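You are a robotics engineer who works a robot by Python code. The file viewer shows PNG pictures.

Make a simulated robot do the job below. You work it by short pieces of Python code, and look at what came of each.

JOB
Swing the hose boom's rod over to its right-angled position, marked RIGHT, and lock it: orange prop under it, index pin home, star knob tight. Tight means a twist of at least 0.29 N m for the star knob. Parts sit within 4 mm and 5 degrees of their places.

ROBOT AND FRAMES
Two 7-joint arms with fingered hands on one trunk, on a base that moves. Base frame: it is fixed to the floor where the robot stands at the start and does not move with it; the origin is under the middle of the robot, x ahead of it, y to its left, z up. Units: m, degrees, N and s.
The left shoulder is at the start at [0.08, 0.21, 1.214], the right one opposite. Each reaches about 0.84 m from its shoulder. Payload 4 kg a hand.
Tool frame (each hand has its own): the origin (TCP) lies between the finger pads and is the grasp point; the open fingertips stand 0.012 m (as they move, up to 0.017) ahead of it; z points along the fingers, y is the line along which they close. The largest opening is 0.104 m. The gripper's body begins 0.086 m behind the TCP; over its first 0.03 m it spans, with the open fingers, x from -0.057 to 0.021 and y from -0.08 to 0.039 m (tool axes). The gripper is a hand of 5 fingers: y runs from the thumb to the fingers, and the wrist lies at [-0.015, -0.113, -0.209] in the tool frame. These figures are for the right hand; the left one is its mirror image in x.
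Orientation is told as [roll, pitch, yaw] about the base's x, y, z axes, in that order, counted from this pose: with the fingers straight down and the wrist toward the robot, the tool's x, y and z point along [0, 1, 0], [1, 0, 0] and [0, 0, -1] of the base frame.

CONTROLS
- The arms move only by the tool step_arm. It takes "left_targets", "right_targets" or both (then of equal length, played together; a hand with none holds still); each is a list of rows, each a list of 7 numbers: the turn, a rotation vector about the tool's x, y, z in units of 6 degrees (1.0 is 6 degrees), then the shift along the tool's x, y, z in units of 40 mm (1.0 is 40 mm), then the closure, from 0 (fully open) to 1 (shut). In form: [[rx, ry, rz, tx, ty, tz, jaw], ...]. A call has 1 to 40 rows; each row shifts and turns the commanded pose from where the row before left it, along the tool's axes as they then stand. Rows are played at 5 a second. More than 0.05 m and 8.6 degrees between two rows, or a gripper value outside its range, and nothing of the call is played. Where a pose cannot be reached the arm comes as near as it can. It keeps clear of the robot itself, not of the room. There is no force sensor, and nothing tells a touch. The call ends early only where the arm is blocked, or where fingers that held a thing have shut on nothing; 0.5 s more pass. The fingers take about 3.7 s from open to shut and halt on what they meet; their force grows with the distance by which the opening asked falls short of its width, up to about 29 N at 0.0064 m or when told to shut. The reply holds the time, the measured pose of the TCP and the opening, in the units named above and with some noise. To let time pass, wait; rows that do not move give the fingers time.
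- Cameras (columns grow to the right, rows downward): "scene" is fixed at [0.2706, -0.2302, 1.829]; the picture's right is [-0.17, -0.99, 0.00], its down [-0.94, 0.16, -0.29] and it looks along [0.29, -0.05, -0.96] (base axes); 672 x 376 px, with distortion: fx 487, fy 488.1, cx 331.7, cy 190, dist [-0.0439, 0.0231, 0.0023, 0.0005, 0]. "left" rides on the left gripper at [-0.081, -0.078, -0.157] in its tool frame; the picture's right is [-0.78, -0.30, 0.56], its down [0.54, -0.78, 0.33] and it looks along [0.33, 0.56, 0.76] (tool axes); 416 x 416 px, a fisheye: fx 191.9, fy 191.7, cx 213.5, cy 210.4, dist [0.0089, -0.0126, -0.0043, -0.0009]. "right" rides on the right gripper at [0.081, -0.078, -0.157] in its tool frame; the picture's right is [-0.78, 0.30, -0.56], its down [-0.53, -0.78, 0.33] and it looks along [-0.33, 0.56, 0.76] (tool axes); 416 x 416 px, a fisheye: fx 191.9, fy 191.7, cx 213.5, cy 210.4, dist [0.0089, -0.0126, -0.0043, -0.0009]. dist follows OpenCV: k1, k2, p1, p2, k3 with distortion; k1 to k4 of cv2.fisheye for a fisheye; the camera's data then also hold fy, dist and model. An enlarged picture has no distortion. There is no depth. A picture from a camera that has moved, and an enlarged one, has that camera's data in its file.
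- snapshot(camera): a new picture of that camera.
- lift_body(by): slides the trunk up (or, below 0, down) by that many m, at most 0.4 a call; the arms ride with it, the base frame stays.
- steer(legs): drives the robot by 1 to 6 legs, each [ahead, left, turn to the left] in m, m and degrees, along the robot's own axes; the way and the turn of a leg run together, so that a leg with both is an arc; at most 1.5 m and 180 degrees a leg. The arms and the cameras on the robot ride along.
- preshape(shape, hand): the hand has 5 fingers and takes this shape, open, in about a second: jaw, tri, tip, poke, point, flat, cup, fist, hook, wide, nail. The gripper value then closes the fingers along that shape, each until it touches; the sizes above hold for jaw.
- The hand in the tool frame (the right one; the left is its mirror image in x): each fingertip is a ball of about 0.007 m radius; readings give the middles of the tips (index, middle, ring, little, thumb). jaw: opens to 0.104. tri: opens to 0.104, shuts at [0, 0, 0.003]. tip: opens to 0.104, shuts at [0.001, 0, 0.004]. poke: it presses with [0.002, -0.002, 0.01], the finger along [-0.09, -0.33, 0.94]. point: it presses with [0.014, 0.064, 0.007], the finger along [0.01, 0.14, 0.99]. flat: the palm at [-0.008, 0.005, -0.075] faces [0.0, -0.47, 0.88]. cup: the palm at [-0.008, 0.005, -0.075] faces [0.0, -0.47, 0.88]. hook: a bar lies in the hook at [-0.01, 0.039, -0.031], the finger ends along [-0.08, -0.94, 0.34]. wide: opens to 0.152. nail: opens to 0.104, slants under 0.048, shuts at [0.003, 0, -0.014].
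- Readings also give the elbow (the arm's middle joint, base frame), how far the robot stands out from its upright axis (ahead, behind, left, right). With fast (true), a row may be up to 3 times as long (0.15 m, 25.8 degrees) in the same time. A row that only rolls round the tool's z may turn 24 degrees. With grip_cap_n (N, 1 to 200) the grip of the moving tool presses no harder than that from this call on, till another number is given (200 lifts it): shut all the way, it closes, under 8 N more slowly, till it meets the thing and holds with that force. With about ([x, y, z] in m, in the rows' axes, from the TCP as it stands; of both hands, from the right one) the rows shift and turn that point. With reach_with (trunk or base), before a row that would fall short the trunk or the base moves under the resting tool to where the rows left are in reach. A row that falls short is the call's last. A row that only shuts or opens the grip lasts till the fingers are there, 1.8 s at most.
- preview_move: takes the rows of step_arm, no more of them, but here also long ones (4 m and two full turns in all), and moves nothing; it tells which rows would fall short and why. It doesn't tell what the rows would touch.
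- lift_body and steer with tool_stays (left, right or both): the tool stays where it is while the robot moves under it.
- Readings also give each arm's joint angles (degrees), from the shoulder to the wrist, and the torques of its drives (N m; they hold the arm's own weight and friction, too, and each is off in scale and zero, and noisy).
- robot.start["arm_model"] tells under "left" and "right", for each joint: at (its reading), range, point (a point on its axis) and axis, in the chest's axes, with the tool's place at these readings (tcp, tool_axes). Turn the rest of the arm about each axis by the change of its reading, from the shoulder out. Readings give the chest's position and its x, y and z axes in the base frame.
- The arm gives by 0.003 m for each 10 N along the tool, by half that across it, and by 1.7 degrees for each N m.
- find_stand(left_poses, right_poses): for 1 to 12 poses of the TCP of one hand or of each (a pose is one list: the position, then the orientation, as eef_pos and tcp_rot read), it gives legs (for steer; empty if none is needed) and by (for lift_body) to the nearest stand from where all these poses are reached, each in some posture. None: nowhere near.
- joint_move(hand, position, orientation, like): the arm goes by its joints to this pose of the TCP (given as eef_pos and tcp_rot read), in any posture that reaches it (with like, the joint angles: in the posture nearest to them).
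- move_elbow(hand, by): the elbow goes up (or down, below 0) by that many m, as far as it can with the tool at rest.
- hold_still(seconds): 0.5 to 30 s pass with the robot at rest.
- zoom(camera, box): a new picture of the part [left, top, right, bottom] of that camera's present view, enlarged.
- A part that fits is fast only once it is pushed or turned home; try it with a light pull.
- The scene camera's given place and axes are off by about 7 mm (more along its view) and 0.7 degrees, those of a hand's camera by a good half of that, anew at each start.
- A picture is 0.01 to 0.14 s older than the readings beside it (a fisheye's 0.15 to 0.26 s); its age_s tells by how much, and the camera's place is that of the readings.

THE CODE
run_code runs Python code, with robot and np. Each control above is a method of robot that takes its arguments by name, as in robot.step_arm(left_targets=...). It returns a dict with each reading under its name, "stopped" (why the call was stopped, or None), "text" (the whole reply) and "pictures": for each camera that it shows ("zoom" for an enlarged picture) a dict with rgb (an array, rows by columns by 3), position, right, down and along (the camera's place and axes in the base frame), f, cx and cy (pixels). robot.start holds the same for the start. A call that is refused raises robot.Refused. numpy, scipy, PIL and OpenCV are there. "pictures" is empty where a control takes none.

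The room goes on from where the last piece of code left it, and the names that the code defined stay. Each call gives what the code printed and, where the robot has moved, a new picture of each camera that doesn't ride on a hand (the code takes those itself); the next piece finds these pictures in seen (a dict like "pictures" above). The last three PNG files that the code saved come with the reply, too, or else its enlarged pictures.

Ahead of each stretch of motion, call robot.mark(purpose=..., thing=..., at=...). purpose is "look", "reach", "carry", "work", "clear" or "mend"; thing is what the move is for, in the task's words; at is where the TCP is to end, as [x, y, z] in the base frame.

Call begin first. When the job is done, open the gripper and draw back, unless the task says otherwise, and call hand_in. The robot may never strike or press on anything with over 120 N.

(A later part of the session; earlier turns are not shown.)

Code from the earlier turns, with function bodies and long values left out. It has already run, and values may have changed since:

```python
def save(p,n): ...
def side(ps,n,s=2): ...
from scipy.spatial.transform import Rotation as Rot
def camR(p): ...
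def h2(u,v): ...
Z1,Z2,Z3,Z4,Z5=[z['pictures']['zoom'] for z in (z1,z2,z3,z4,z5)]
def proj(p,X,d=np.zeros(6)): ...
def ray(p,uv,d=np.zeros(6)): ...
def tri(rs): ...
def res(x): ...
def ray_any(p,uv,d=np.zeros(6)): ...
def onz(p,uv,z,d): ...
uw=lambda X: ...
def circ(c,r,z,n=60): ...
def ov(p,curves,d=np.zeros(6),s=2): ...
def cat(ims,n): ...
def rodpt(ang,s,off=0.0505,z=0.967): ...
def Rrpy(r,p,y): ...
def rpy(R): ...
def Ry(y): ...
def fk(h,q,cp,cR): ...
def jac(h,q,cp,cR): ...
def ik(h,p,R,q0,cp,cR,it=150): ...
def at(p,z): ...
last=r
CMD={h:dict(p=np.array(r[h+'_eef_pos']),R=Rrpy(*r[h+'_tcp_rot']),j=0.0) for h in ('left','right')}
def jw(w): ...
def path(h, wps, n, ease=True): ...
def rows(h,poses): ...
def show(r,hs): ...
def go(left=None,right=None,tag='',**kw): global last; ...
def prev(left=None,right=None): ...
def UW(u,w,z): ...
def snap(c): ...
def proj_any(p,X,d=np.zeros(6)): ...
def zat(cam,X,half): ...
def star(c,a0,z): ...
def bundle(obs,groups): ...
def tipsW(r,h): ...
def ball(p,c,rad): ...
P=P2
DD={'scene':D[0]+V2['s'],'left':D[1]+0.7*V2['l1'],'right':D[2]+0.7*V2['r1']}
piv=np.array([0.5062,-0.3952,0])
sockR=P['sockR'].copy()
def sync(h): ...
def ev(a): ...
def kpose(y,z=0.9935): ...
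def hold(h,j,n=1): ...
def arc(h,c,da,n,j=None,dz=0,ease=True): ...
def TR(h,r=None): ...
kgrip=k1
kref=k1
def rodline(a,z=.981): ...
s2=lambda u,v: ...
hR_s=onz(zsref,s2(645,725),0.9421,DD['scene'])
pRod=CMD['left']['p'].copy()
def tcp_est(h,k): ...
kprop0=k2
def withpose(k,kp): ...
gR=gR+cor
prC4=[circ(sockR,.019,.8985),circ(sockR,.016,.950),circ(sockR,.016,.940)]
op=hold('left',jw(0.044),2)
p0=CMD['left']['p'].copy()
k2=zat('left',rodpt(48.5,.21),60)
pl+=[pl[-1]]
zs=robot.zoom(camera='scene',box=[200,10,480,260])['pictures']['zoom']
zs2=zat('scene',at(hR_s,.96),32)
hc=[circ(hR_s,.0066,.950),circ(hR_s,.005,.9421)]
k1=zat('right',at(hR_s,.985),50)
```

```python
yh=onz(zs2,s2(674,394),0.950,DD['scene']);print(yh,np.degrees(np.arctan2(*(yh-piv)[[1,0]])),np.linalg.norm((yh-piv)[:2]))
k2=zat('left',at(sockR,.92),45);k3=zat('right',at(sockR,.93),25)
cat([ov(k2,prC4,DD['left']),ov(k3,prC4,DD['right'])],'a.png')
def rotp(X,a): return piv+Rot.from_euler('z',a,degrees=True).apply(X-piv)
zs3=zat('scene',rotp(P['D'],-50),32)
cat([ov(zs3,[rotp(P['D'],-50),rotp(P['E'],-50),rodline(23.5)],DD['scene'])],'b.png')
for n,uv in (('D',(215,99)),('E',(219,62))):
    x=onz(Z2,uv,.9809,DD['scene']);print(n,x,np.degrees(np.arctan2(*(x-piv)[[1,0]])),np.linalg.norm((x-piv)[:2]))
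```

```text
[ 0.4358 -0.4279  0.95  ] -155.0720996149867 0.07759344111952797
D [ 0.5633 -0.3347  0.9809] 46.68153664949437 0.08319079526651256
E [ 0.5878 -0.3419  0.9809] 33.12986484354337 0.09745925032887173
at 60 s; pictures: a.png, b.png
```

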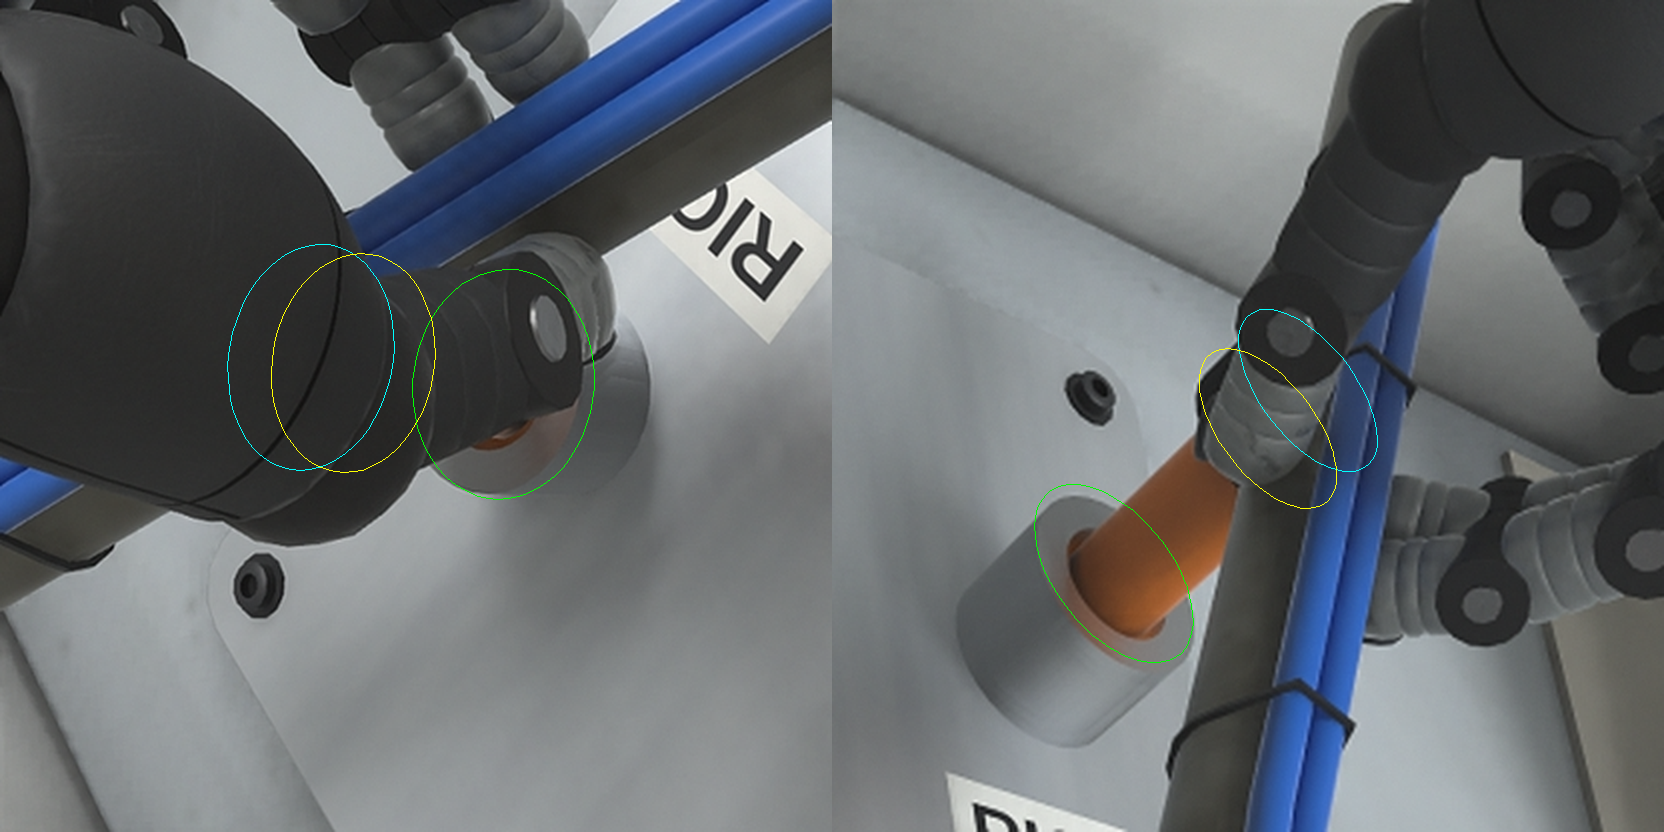

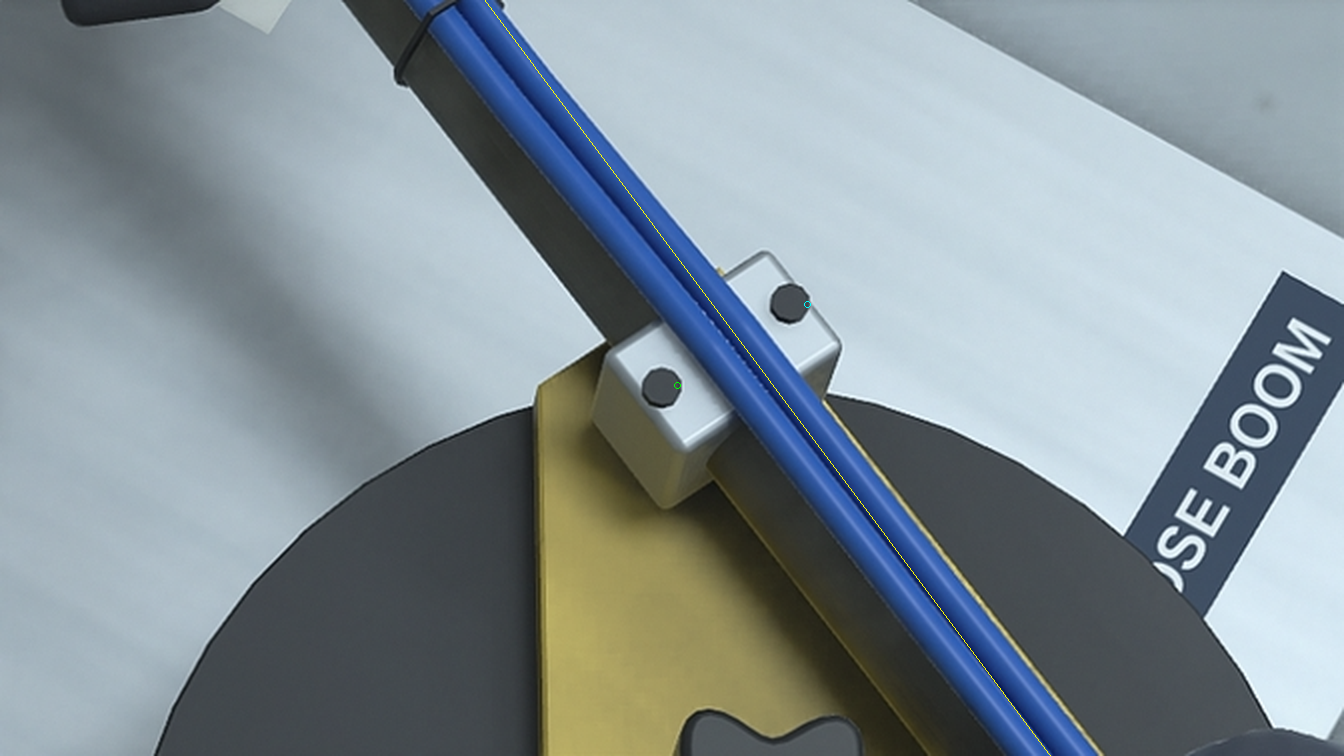

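```python
def ang(x): return np.degrees(np.arctan2(*(x-piv)[[1,0]])),np.linalg.norm((x-piv)[:2])
for n,uv in (('D',s2(661,386)),('E',s2(790,302))): print(n,ang(onz(zs3,uv,.9809,DD['scene'])))
pl=arc('left',piv,-1.4,3,j=1.0);pl+=[pl[-1]]
r=go(left=pl,tag='swing51')
zs2=zat('scene',at(hR_s,.96),32);zs3=zat('scene',rotp(P['D'],-50),32)
cat([ov(zs2,hc,DD['scene'])],'c.png')
cat([ov(zs3,[rotp(P['D'],-50),rotp(P['E'],-50),rodline(23.5)],DD['scene'])],'b.png')
k1=zat('right',at(hR_s,.985),50);k1z=zat('right',at(hR_s,.96),20)
cat([ov(k1,[],DD['right']),ov(k1z,[])],'a.png')
print([k[n] for k in (kref,k1) for n in ('f','cx','cy')])
```

```text
D (np.float64(-1.4966038809347242), np.float64(0.08360305392051277))
E (np.float64(-15.287933394952322), np.float64(0.09783800650069906))
t 61.1 stopped None chest z 1.2154
left [0.72, -0.3645, 0.9712] [-0.1, -0.1, -67.9] err mm [ 0.1 -0.4  4.2] [-0.1 -0.1  0.3] w 0.0126
   q [-9.1, 80.6, 73.8, 40.2, -39.8, -72.9, -60.3] tau [-1.65, 15.7, -2.22, 1.97, 0.73, -0.12, 0.15] elbow [-0.2081  0.0646  1.1592]
   tips [[-0.0091, 0.0112, 0.0038], [0.0076, 0.0111, 0.0041], [0.0001, -0.0183, 0.0026]]
[706.2, 296.1, 36.3, 703.0, 296.2, 28.1]
at 61 s; pictures: scene, c.png, b.png, a.png
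```

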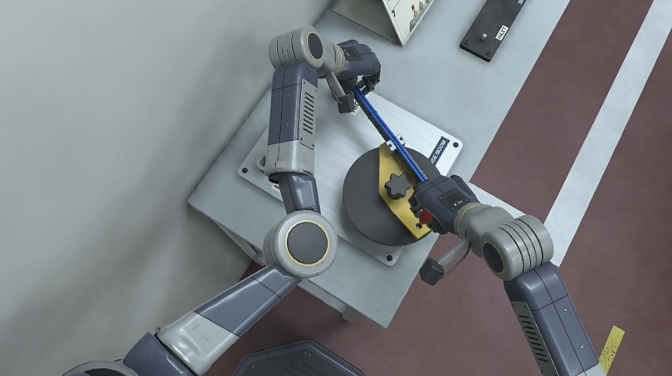

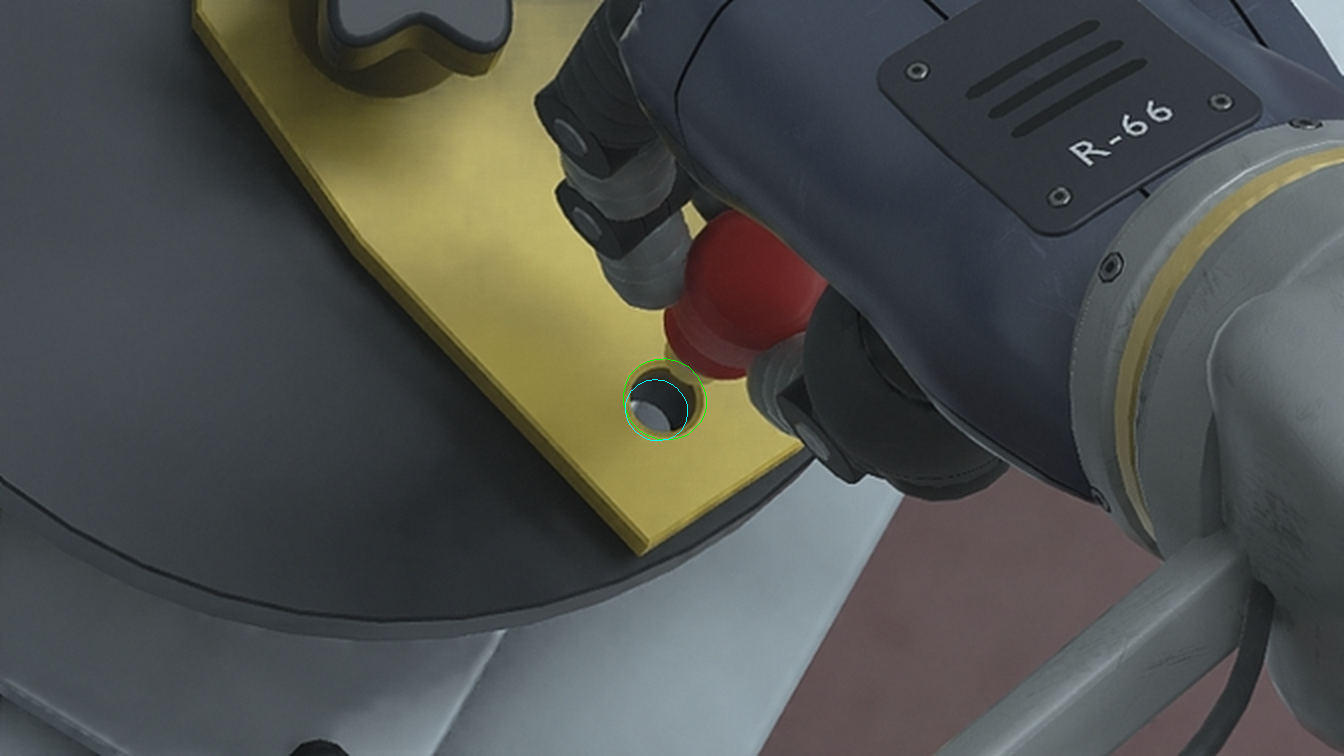

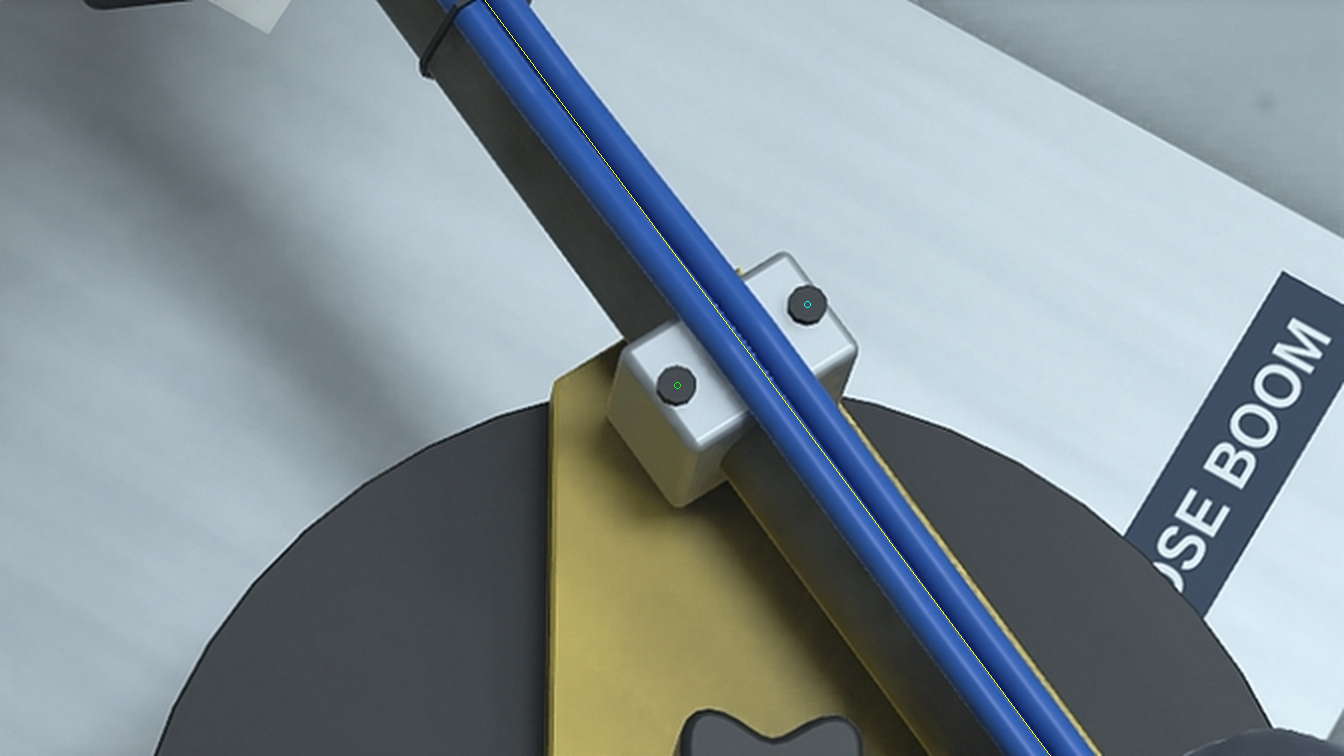

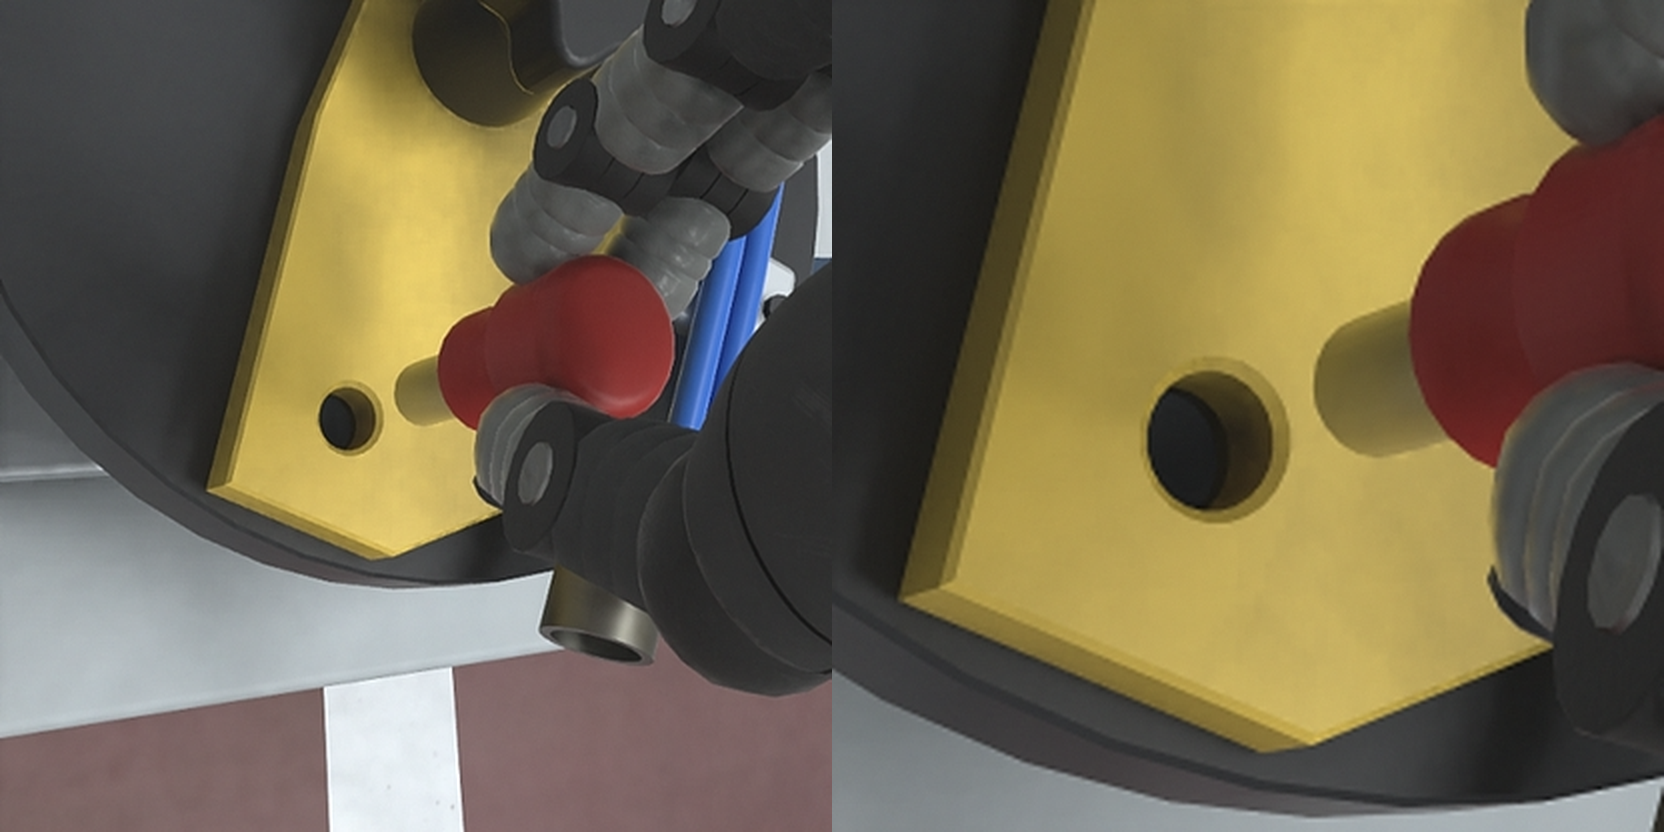

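```python
kz=zat('right',at(hR_s,.995),35);zs4=zat('scene',at(hR_s,.99),32)
im=ov(kz,[],s=3);im.save('a.png')
im=ov(zs4,[],s=4).crop((900,350,1800,1150));im.save('b.png')
print({n:kz[n] for n in ('f','cx','cy')})
```

```text
{'f': 1045.0, 'cx': 306.6, 'cy': -36.6}
at 61 s; pictures: a.png, b.png
```

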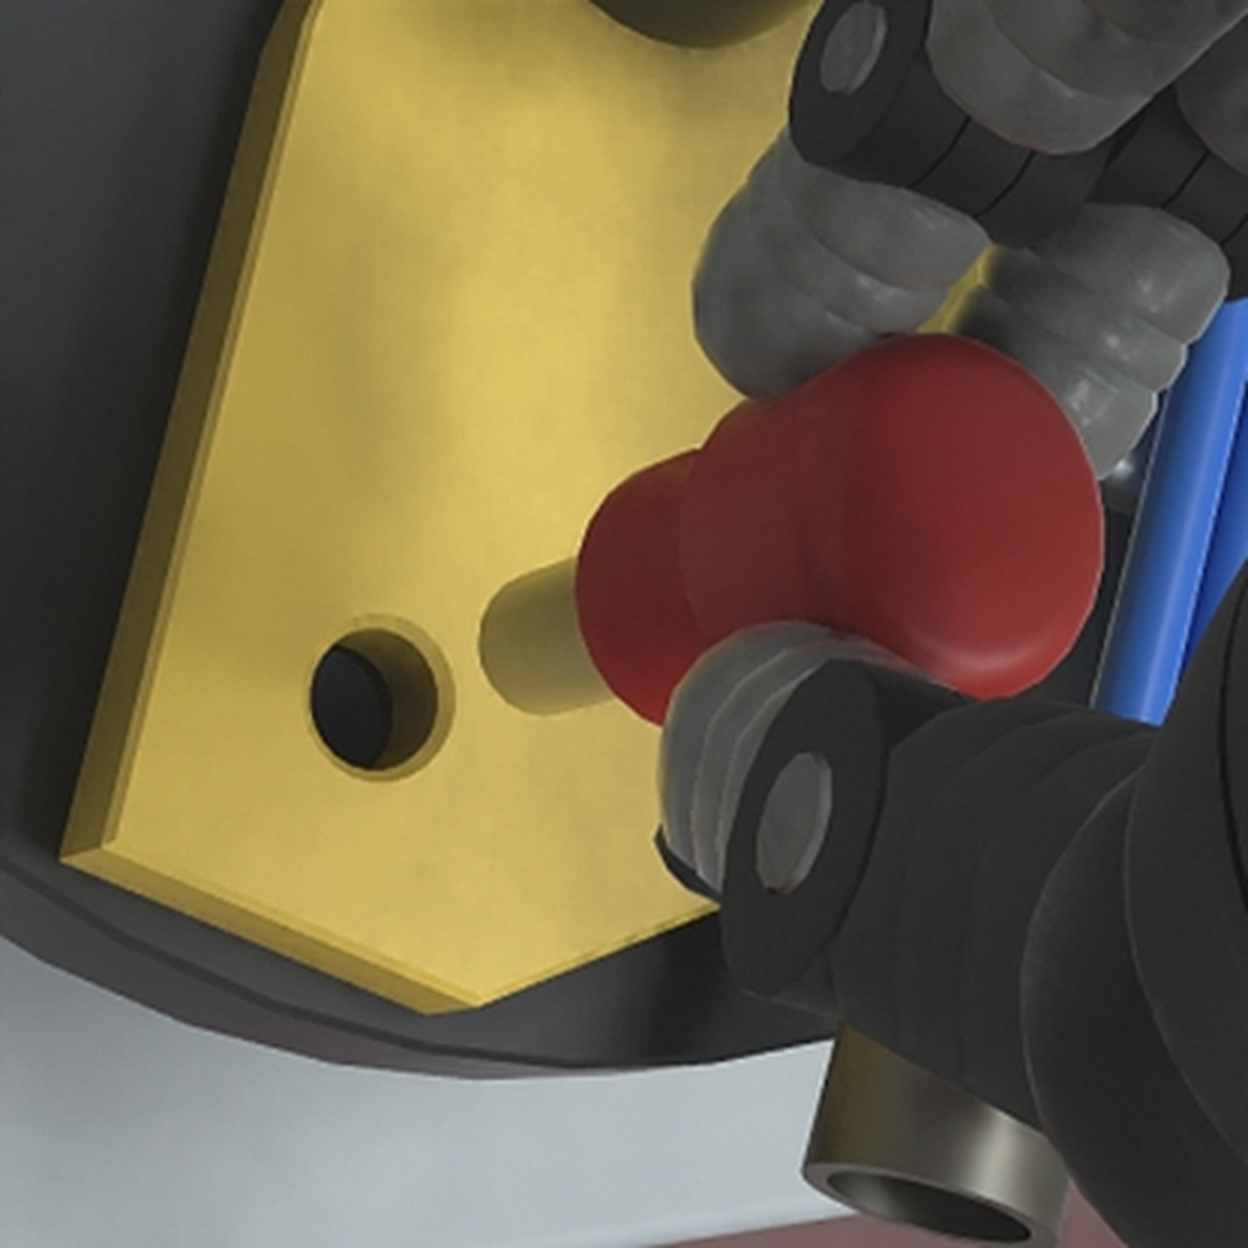

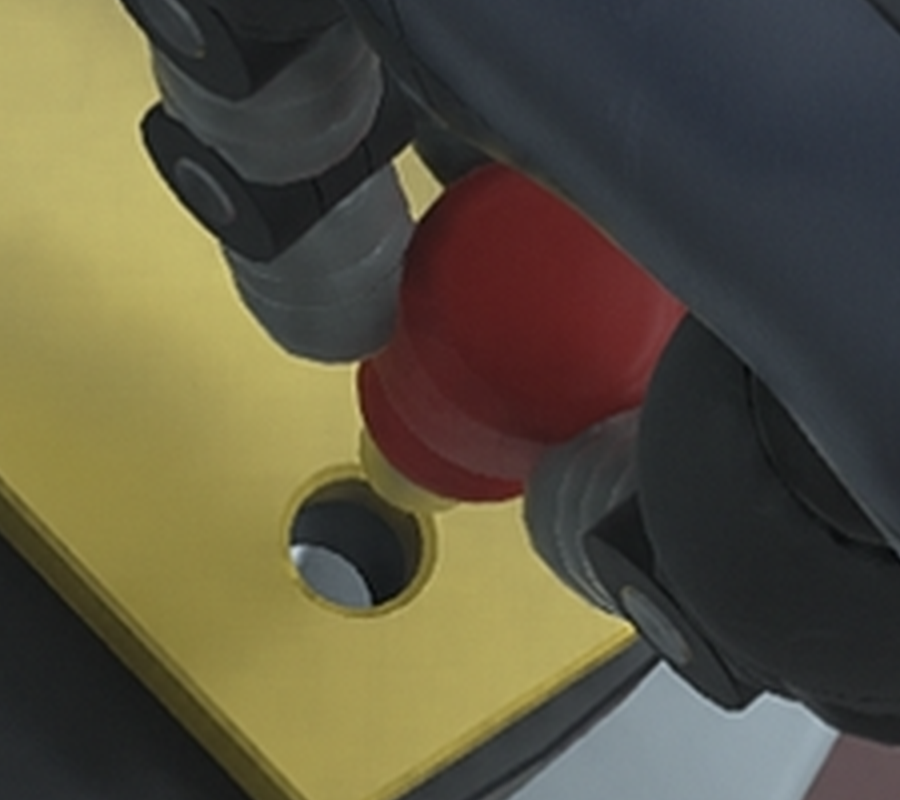

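```python
f3=lambda u,v:((u+.5)/3-.5,(v+.5)/3-.5);f4=lambda u,v:((u+900.5)/4-.5,(v+350.5)/4-.5)
hs=onz(zs4,f4(358,540),.950,DD['scene']);hr=onz(kz,f3(381,697),.950,DD['right']);print(hs,hr)
kz2=dict(kz);kz2['position']=kz['position']+(hs-hr)
T={}
for n,a,b in (('tip',(542,641),(419,452)),('collar',(696,589),(469,392)),('top',(953,516),(541,296))):
    X,e=tri([ray(kz2,f3(*a),DD['right']),ray(zs4,f4(*b),DD['scene'])]);T[n]=X;print(n,(X-hs)*1000,e)
for n,a,b,z in (('tip',(542,641),(419,452),.973),('collar',(696,589),(469,392),.995),('top',(953,516),(541,296),1.024)):
    print(n,(onz(kz2,f3(*a),z,DD['right'])-hs)*1000,(onz(zs4,f4(*b),z,DD['scene'])-hs)*1000)
cv=[circ(hs,.0062,.950),circ(T['tip'],.0049,T['tip'][2]),circ(T['collar'],.009,T['collar'][2]),circ(T['top'],.0105,T['top'][2]),np.array([at(hs,.95),at(hs,1.03)])]
ov(kz2,cv,DD['right'],s=3).save('a.png');ov(zs4,cv,DD['scene'],s=4).crop((900,350,1800,1150)).save('b.png')
```

```text
[ 0.4355 -0.4261  0.95  ] [ 0.4355 -0.4274  0.95  ]
tip [ 1.4874 -0.7919 23.7559] [np.float64(0.00026626114592028064), np.float64(0.0002662611459202748)]
collar [ 0.8179 -0.367  46.8487] [np.float64(0.0002837591135999527), np.float64(0.00028375911359999824)]
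top [ 1.1519 -0.9432 75.3171] [np.float64(1.0823908886883439e-05), np.float64(1.0823908886932563e-05)]
tip [ 1.8591 -0.7115 23.    ] [ 1.621  -1.2328 23.    ]
collar [ 1.8476 -0.6037 45.    ] [ 1.1615 -1.0798 45.    ]
top [ 2.0134 -1.4083 74.    ] [ 1.4322 -1.2465 74.    ]
at 61 s; pictures: a.png, b.png
```

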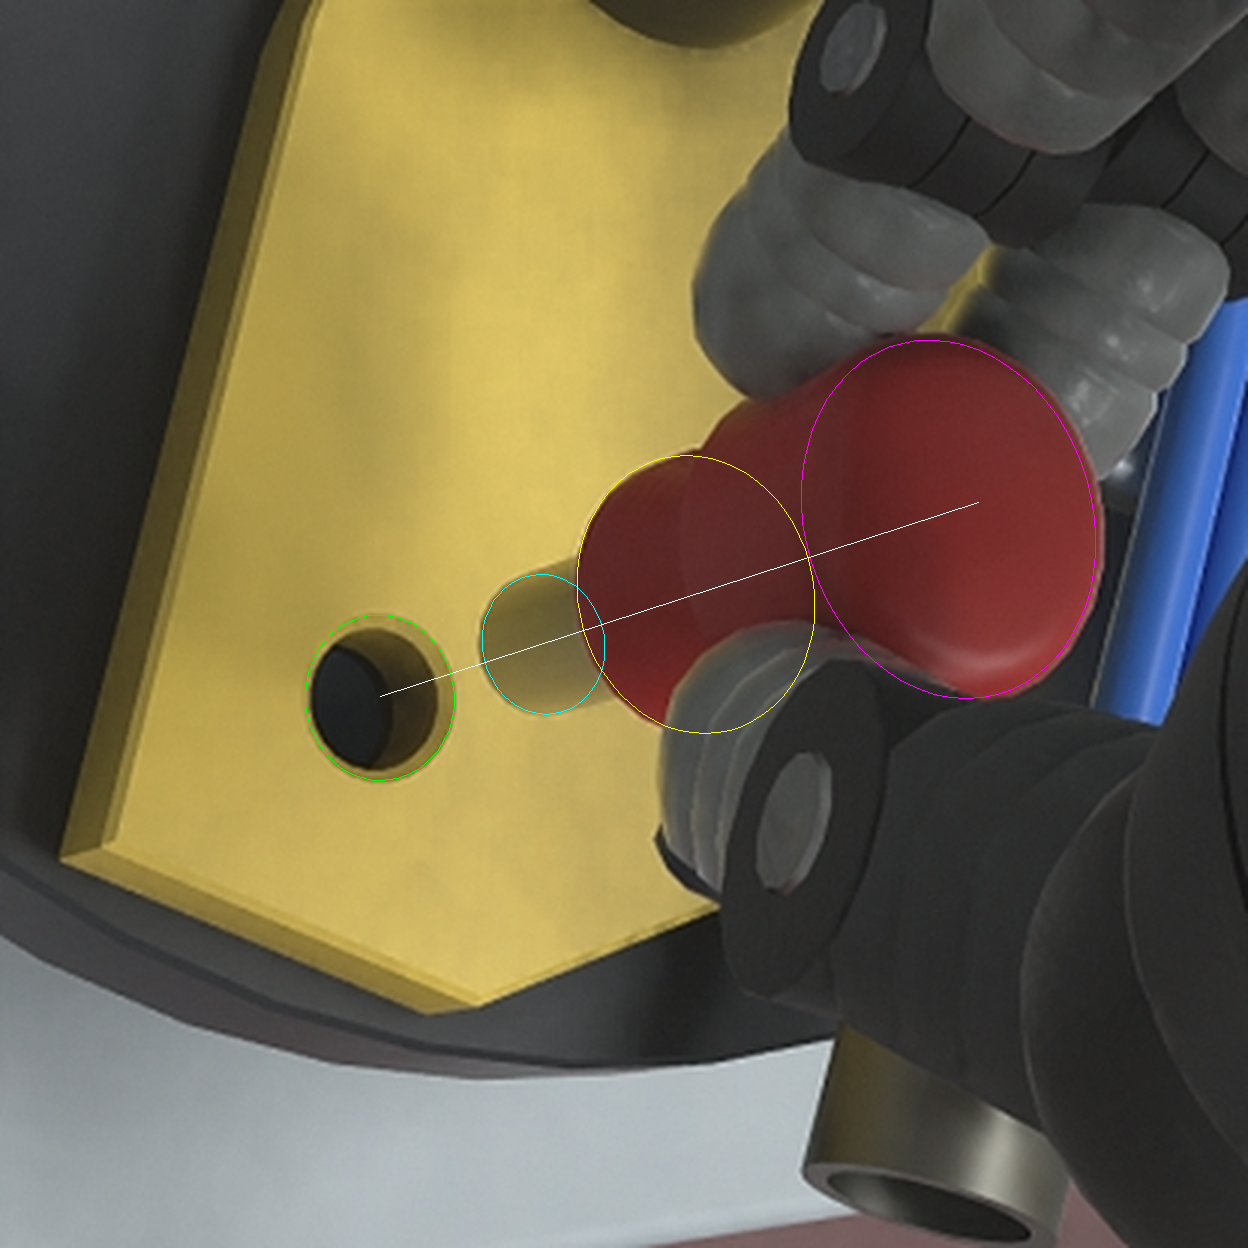

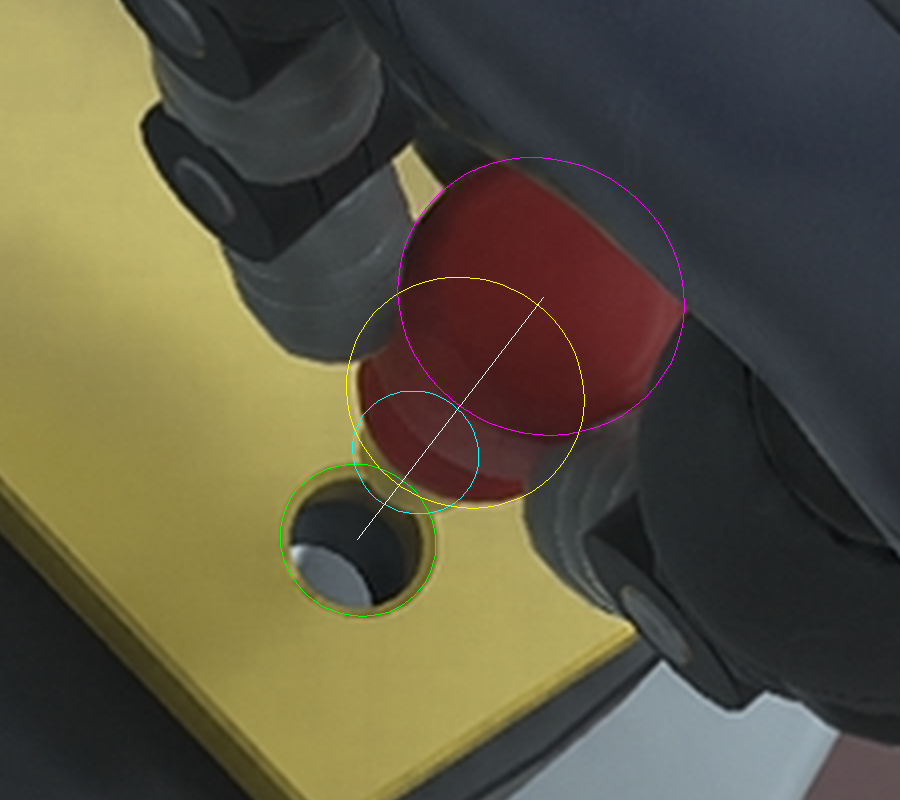

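```python
pH=CMD['right']['p']+np.array([-0.0016,0.001,-0.045])
robot.mark(purpose='carry',thing='index pin',at=[float(x) for x in pH])
pr=path('right',[(pH+[0,0,0.034],20,1.0),(pH+[0,0,0.0245],20,1.0)],5);pr+=[pr[-1]]
r=go(right=pr,tag='free')
kz=zat('right',at(hR_s,.975),35);zs4=zat('scene',at(hR_s,.99),32)
cv=[circ(hs,.0062,.950),circ(hs,.009,.9745),circ(hs,.0108,1.0035)]
ov(kz,[],DD['right'],s=3).save('a.png');ov(zs4,cv,DD['scene'],s=4).crop((900,350,1800,1150)).save('b.png')
```

```text
t 62.4 stopped None chest z 1.2154
right [0.4337, -0.4255, 1.0] [0.2, -0.2, 20.2] err mm [ 1.2  1.3 -1.5] [ 0.2 -0.2  0.2] w 0.0128
   q [24.9, 82.0, -81.2, 80.4, 85.5, -60.4, -8.1] tau [0.13, 11.48, 4.85, 1.15, -0.08, 0.87, 0.1] elbow [-0.2315 -0.4322  1.1685]
   tips [[0.0089, 0.0111, 0.0041], [-0.0089, 0.014, 0.0028], [-0.0001, -0.0151, 0.0037]]
at 62 s; pictures: scene, a.png, b.png
```

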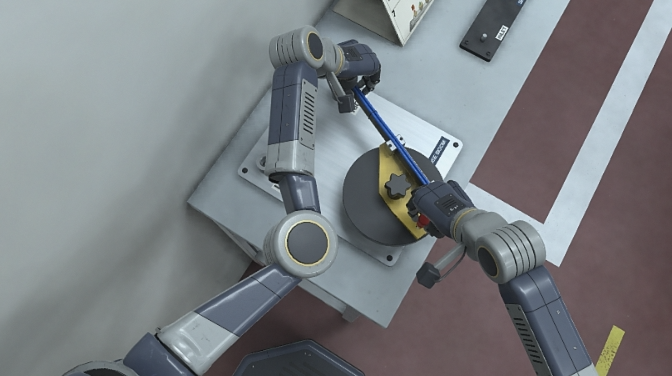

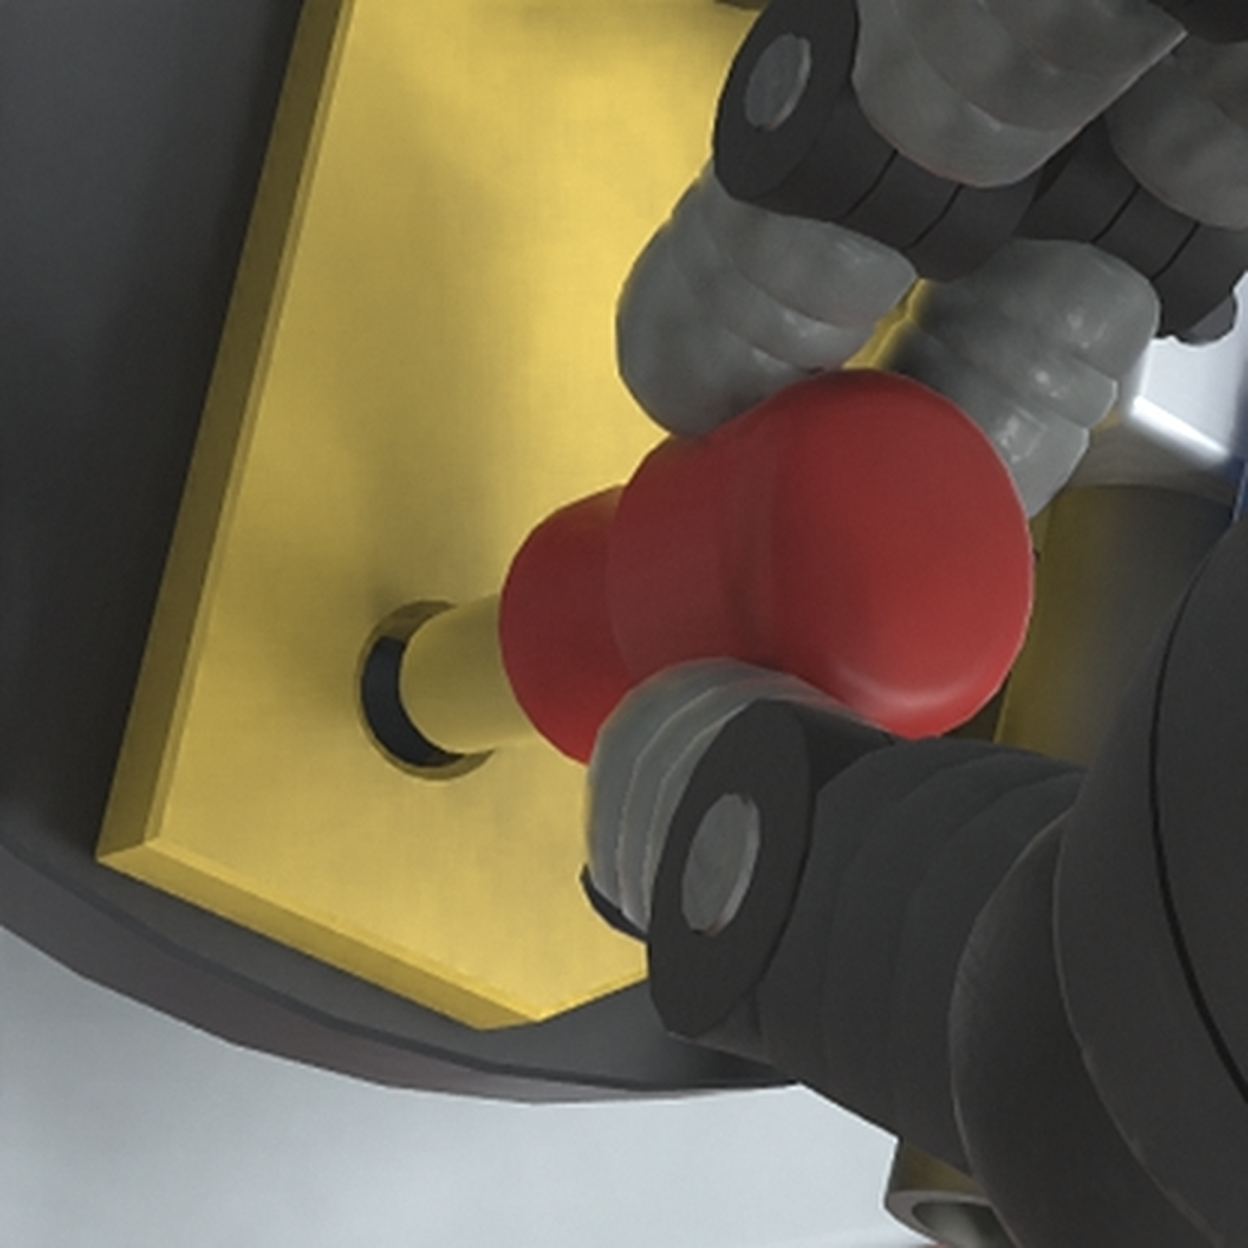

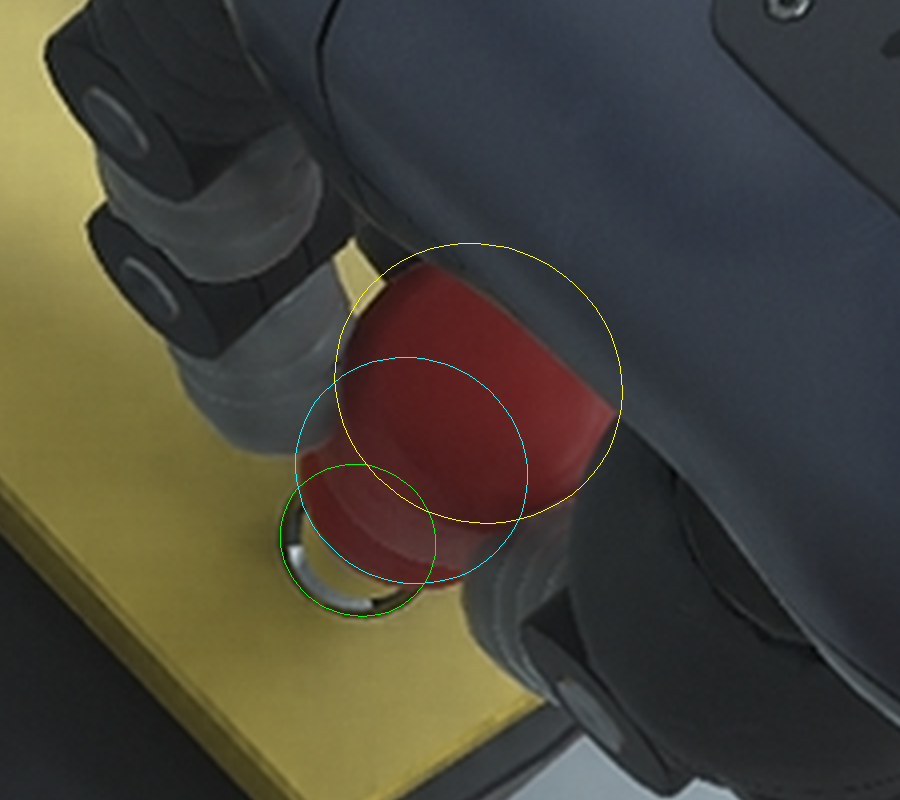

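```python
pH=pH+np.array([0.0003,0.0005,0])
t0=np.array(last['right_joint torques'])
r=go(right=path('right',[(pH+[0,0,0.009],20,1.0)],5),tag='pinin')
dt=np.array(r['right_joint torques'])-t0;print('dtau',dt)
if dt[1]>-2.5:
    r=go(right=path('right',[(pH+[0,0,-0.0015],20,1.0)],4)+[(pH+[0,0,-0.0015],Ry(20),1.0)],tag='pinhome')
kz=zat('right',at(hR_s,.97),45);zs4=zat('scene',at(hR_s,.99),32)
cv=[circ(hs,.009,.950),circ(hs,.0108,.979)]
cat([ov(kgrip,[]),ov(kz,[])],'a.png');ov(zs4,cv,DD['scene'],s=4).crop((900,350,1800,1150)).save('b.png')
```

```text
t 63.8 stopped None chest z 1.2153
right [0.4358, -0.4267, 0.9849] [0.1, -0.1, 20.2] err mm [ 3.  -0.4 -1.1] [ 0.1 -0.1  0.2] w 0.0128
   q [25.0, 80.8, -82.9, 80.3, 84.5, -58.5, -8.2] tau [-0.45, 11.37, 5.29, 1.27, 0.02, 0.81, 0.05] elbow [-0.2309 -0.4308  1.1643]
   tips [[0.0089, 0.0111, 0.0041], [-0.0089, 0.014, 0.0028], [-0.0001, -0.0151, 0.0037]]
dtau [-0.58 -0.11  0.44  0.12  0.1  -0.06 -0.05]
t 65.1 stopped None chest z 1.2153
right [0.435, -0.4265, 0.9764] [0.2, -0.2, 20.2] err mm [ 2.2 -0.2  0.9] [ 0.2 -0.2  0.2] w 0.0129
   q [25.1, 79.6, -83.4, 80.1, 83.7, -57.7, -8.6] tau [-1.1, 10.9, 5.03, 1.72, -0.06, 0.75, 0.15] elbow [-0.2334 -0.432   1.1573]
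   tips [[0.0089, 0.0111, 0.0041], [-0.0089, 0.014, 0.0028], [-0.0001, -0.0151, 0.0037]]
at 65 s; pictures: scene, a.png, b.png
```

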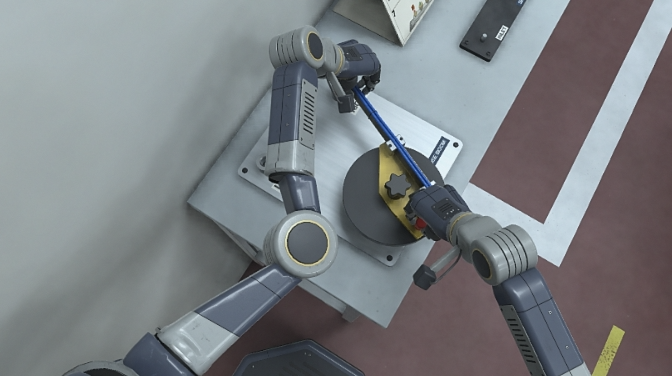

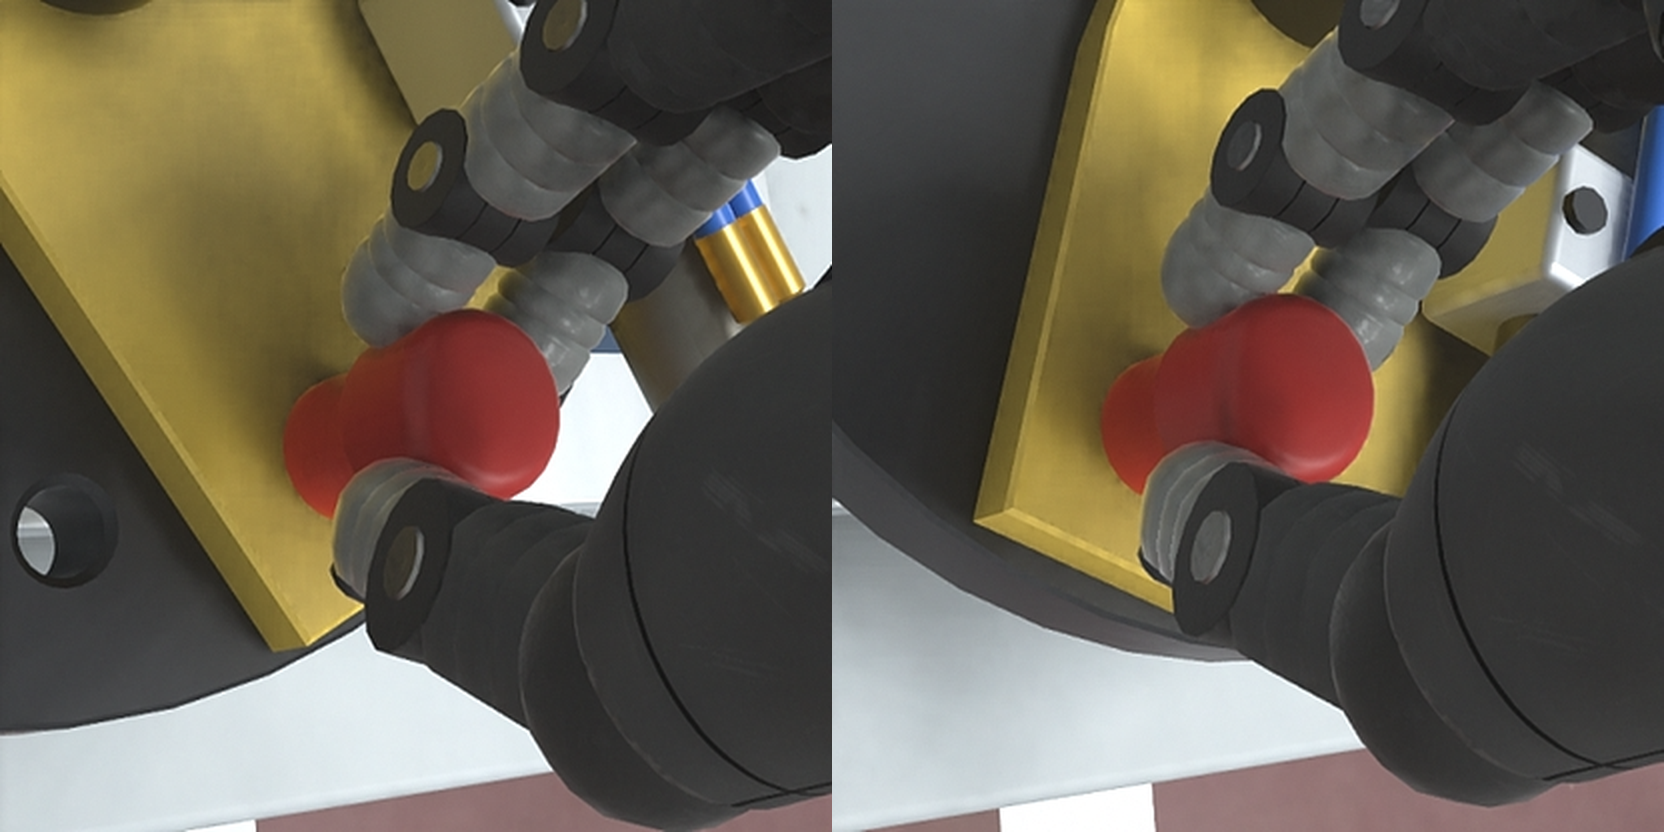

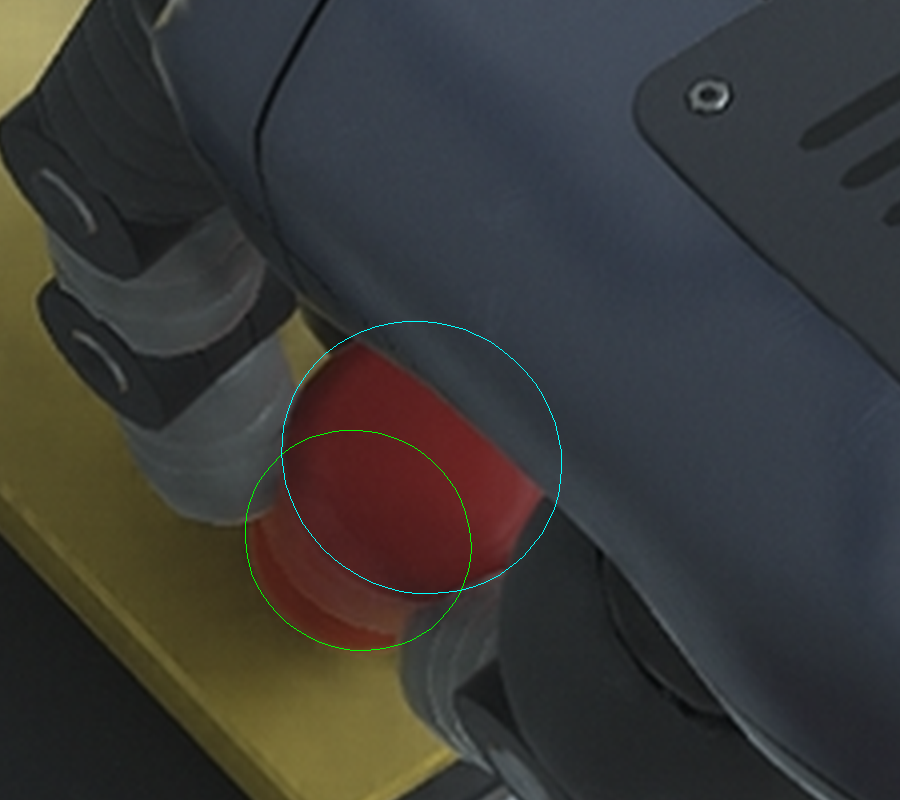

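```python
robot.mark(purpose='reach',thing='star knob',at=[float(piv[0]),float(piv[1]),0.994])
offR=np.array([-0.0013,0.0,0.0008])
pl0=CMD['left']['p'].copy();pr0=CMD['right']['p'].copy()
ol=hold('left',jw(0.042),3);orr=hold('right',jw(0.036),3)
CMD['left']['j']=jw(0.042);CMD['right']['j']=jw(0.036)
kg=at(piv,0.9945)+offR+0.0*ev(48)
pl=ol+path('left',[(pl0+[0,0,0.04],-66,jw(0.05)),(UW(-0.125,0.24,1.07),-38,jw(0.07))],16)
pr=orr+path('right',[(pr0+[0,0,0.025],21,jw(0.042)),(at(0.6*pr0+0.4*kg,1.021),32,jw(0.054)),(at(kg,1.016),48,jw(0.058))],14);pr+=[pr[-1]]*2
prev(pl,pr)
r=go(pl,pr,tag='free')
k1=zat('right',at(piv,.99),55);tcp_est('right',k1)
cv=[star(piv,18.0,.997)]
k2=zat('left',at(piv,.99),30)
cat([ov(k2,cv,DD['left']),ov(k1,cv,DD['right'])],'a.png')
zs=robot.zoom(camera='scene',box=[200,10,480,260])['pictures']['zoom']
cat([ov(zs,[rodline(23.5)]+cv,DD['scene'])],'b.png')
```

```text
every row is in reach
left fingertips at the last pose, as now bent (base frame): [[0.575, -0.147, 1.067], [0.586, -0.132, 1.067], [0.582, -0.109, 1.132], [0.588, -0.1, 1.137], [0.557, -0.121, 1.068]]
right fingertips at the last pose, as now bent (base frame): [[0.506, -0.38, 1.011], [0.522, -0.39, 1.012], [0.521, -0.414, 1.081], [0.529, -0.424, 1.085], [0.496, -0.406, 1.012]]
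t 70.6 stopped None chest z 1.2141
left [0.5701, -0.1333, 1.0733] [-0.3, -0.1, -37.9] err mm [-2.  -0.6  3.3] [-0.3 -0.1  0.1] w 0.0709
   q [-29.6, 84.4, 69.5, 114.6, -55.6, -101.8, -70.4] tau [0.03, 9.93, -4.27, 0.99, 0.63, 0.18, 0.09] elbow [-0.2484 -0.0345  1.1775]
   tips [[-0.0088, 0.0405, 0.0043], [0.0088, 0.042, 0.0048], [-0.0002, -0.042, 0.0032]]
right [0.5055, -0.3952, 1.0146] [0.0, 0.0, 47.8] err mm [ 0.6  0.  -1.4] [ 0.   0.  -0.2] w 0.0574
   q [3.4, 84.3, -73.2, 46.7, 101.8, -73.1, -49.7] tau [-0.67, 13.74, 4.1, 2.43, 0.2, 0.65, 0.12] elbow [-0.1983 -0.3256  1.1773]
   tips [[0.0082, 0.0351, 0.0039], [-0.0088, 0.0355, 0.0032], [0.0002, -0.0366, 0.0028]]
right tcp read [ 0.5055 -0.3952  1.0146] from cam [ 0.5052 -0.394   1.0151] cmd [ 0.5049 -0.3952  1.016 ]
at 71 s; pictures: scene, a.png, b.png
```

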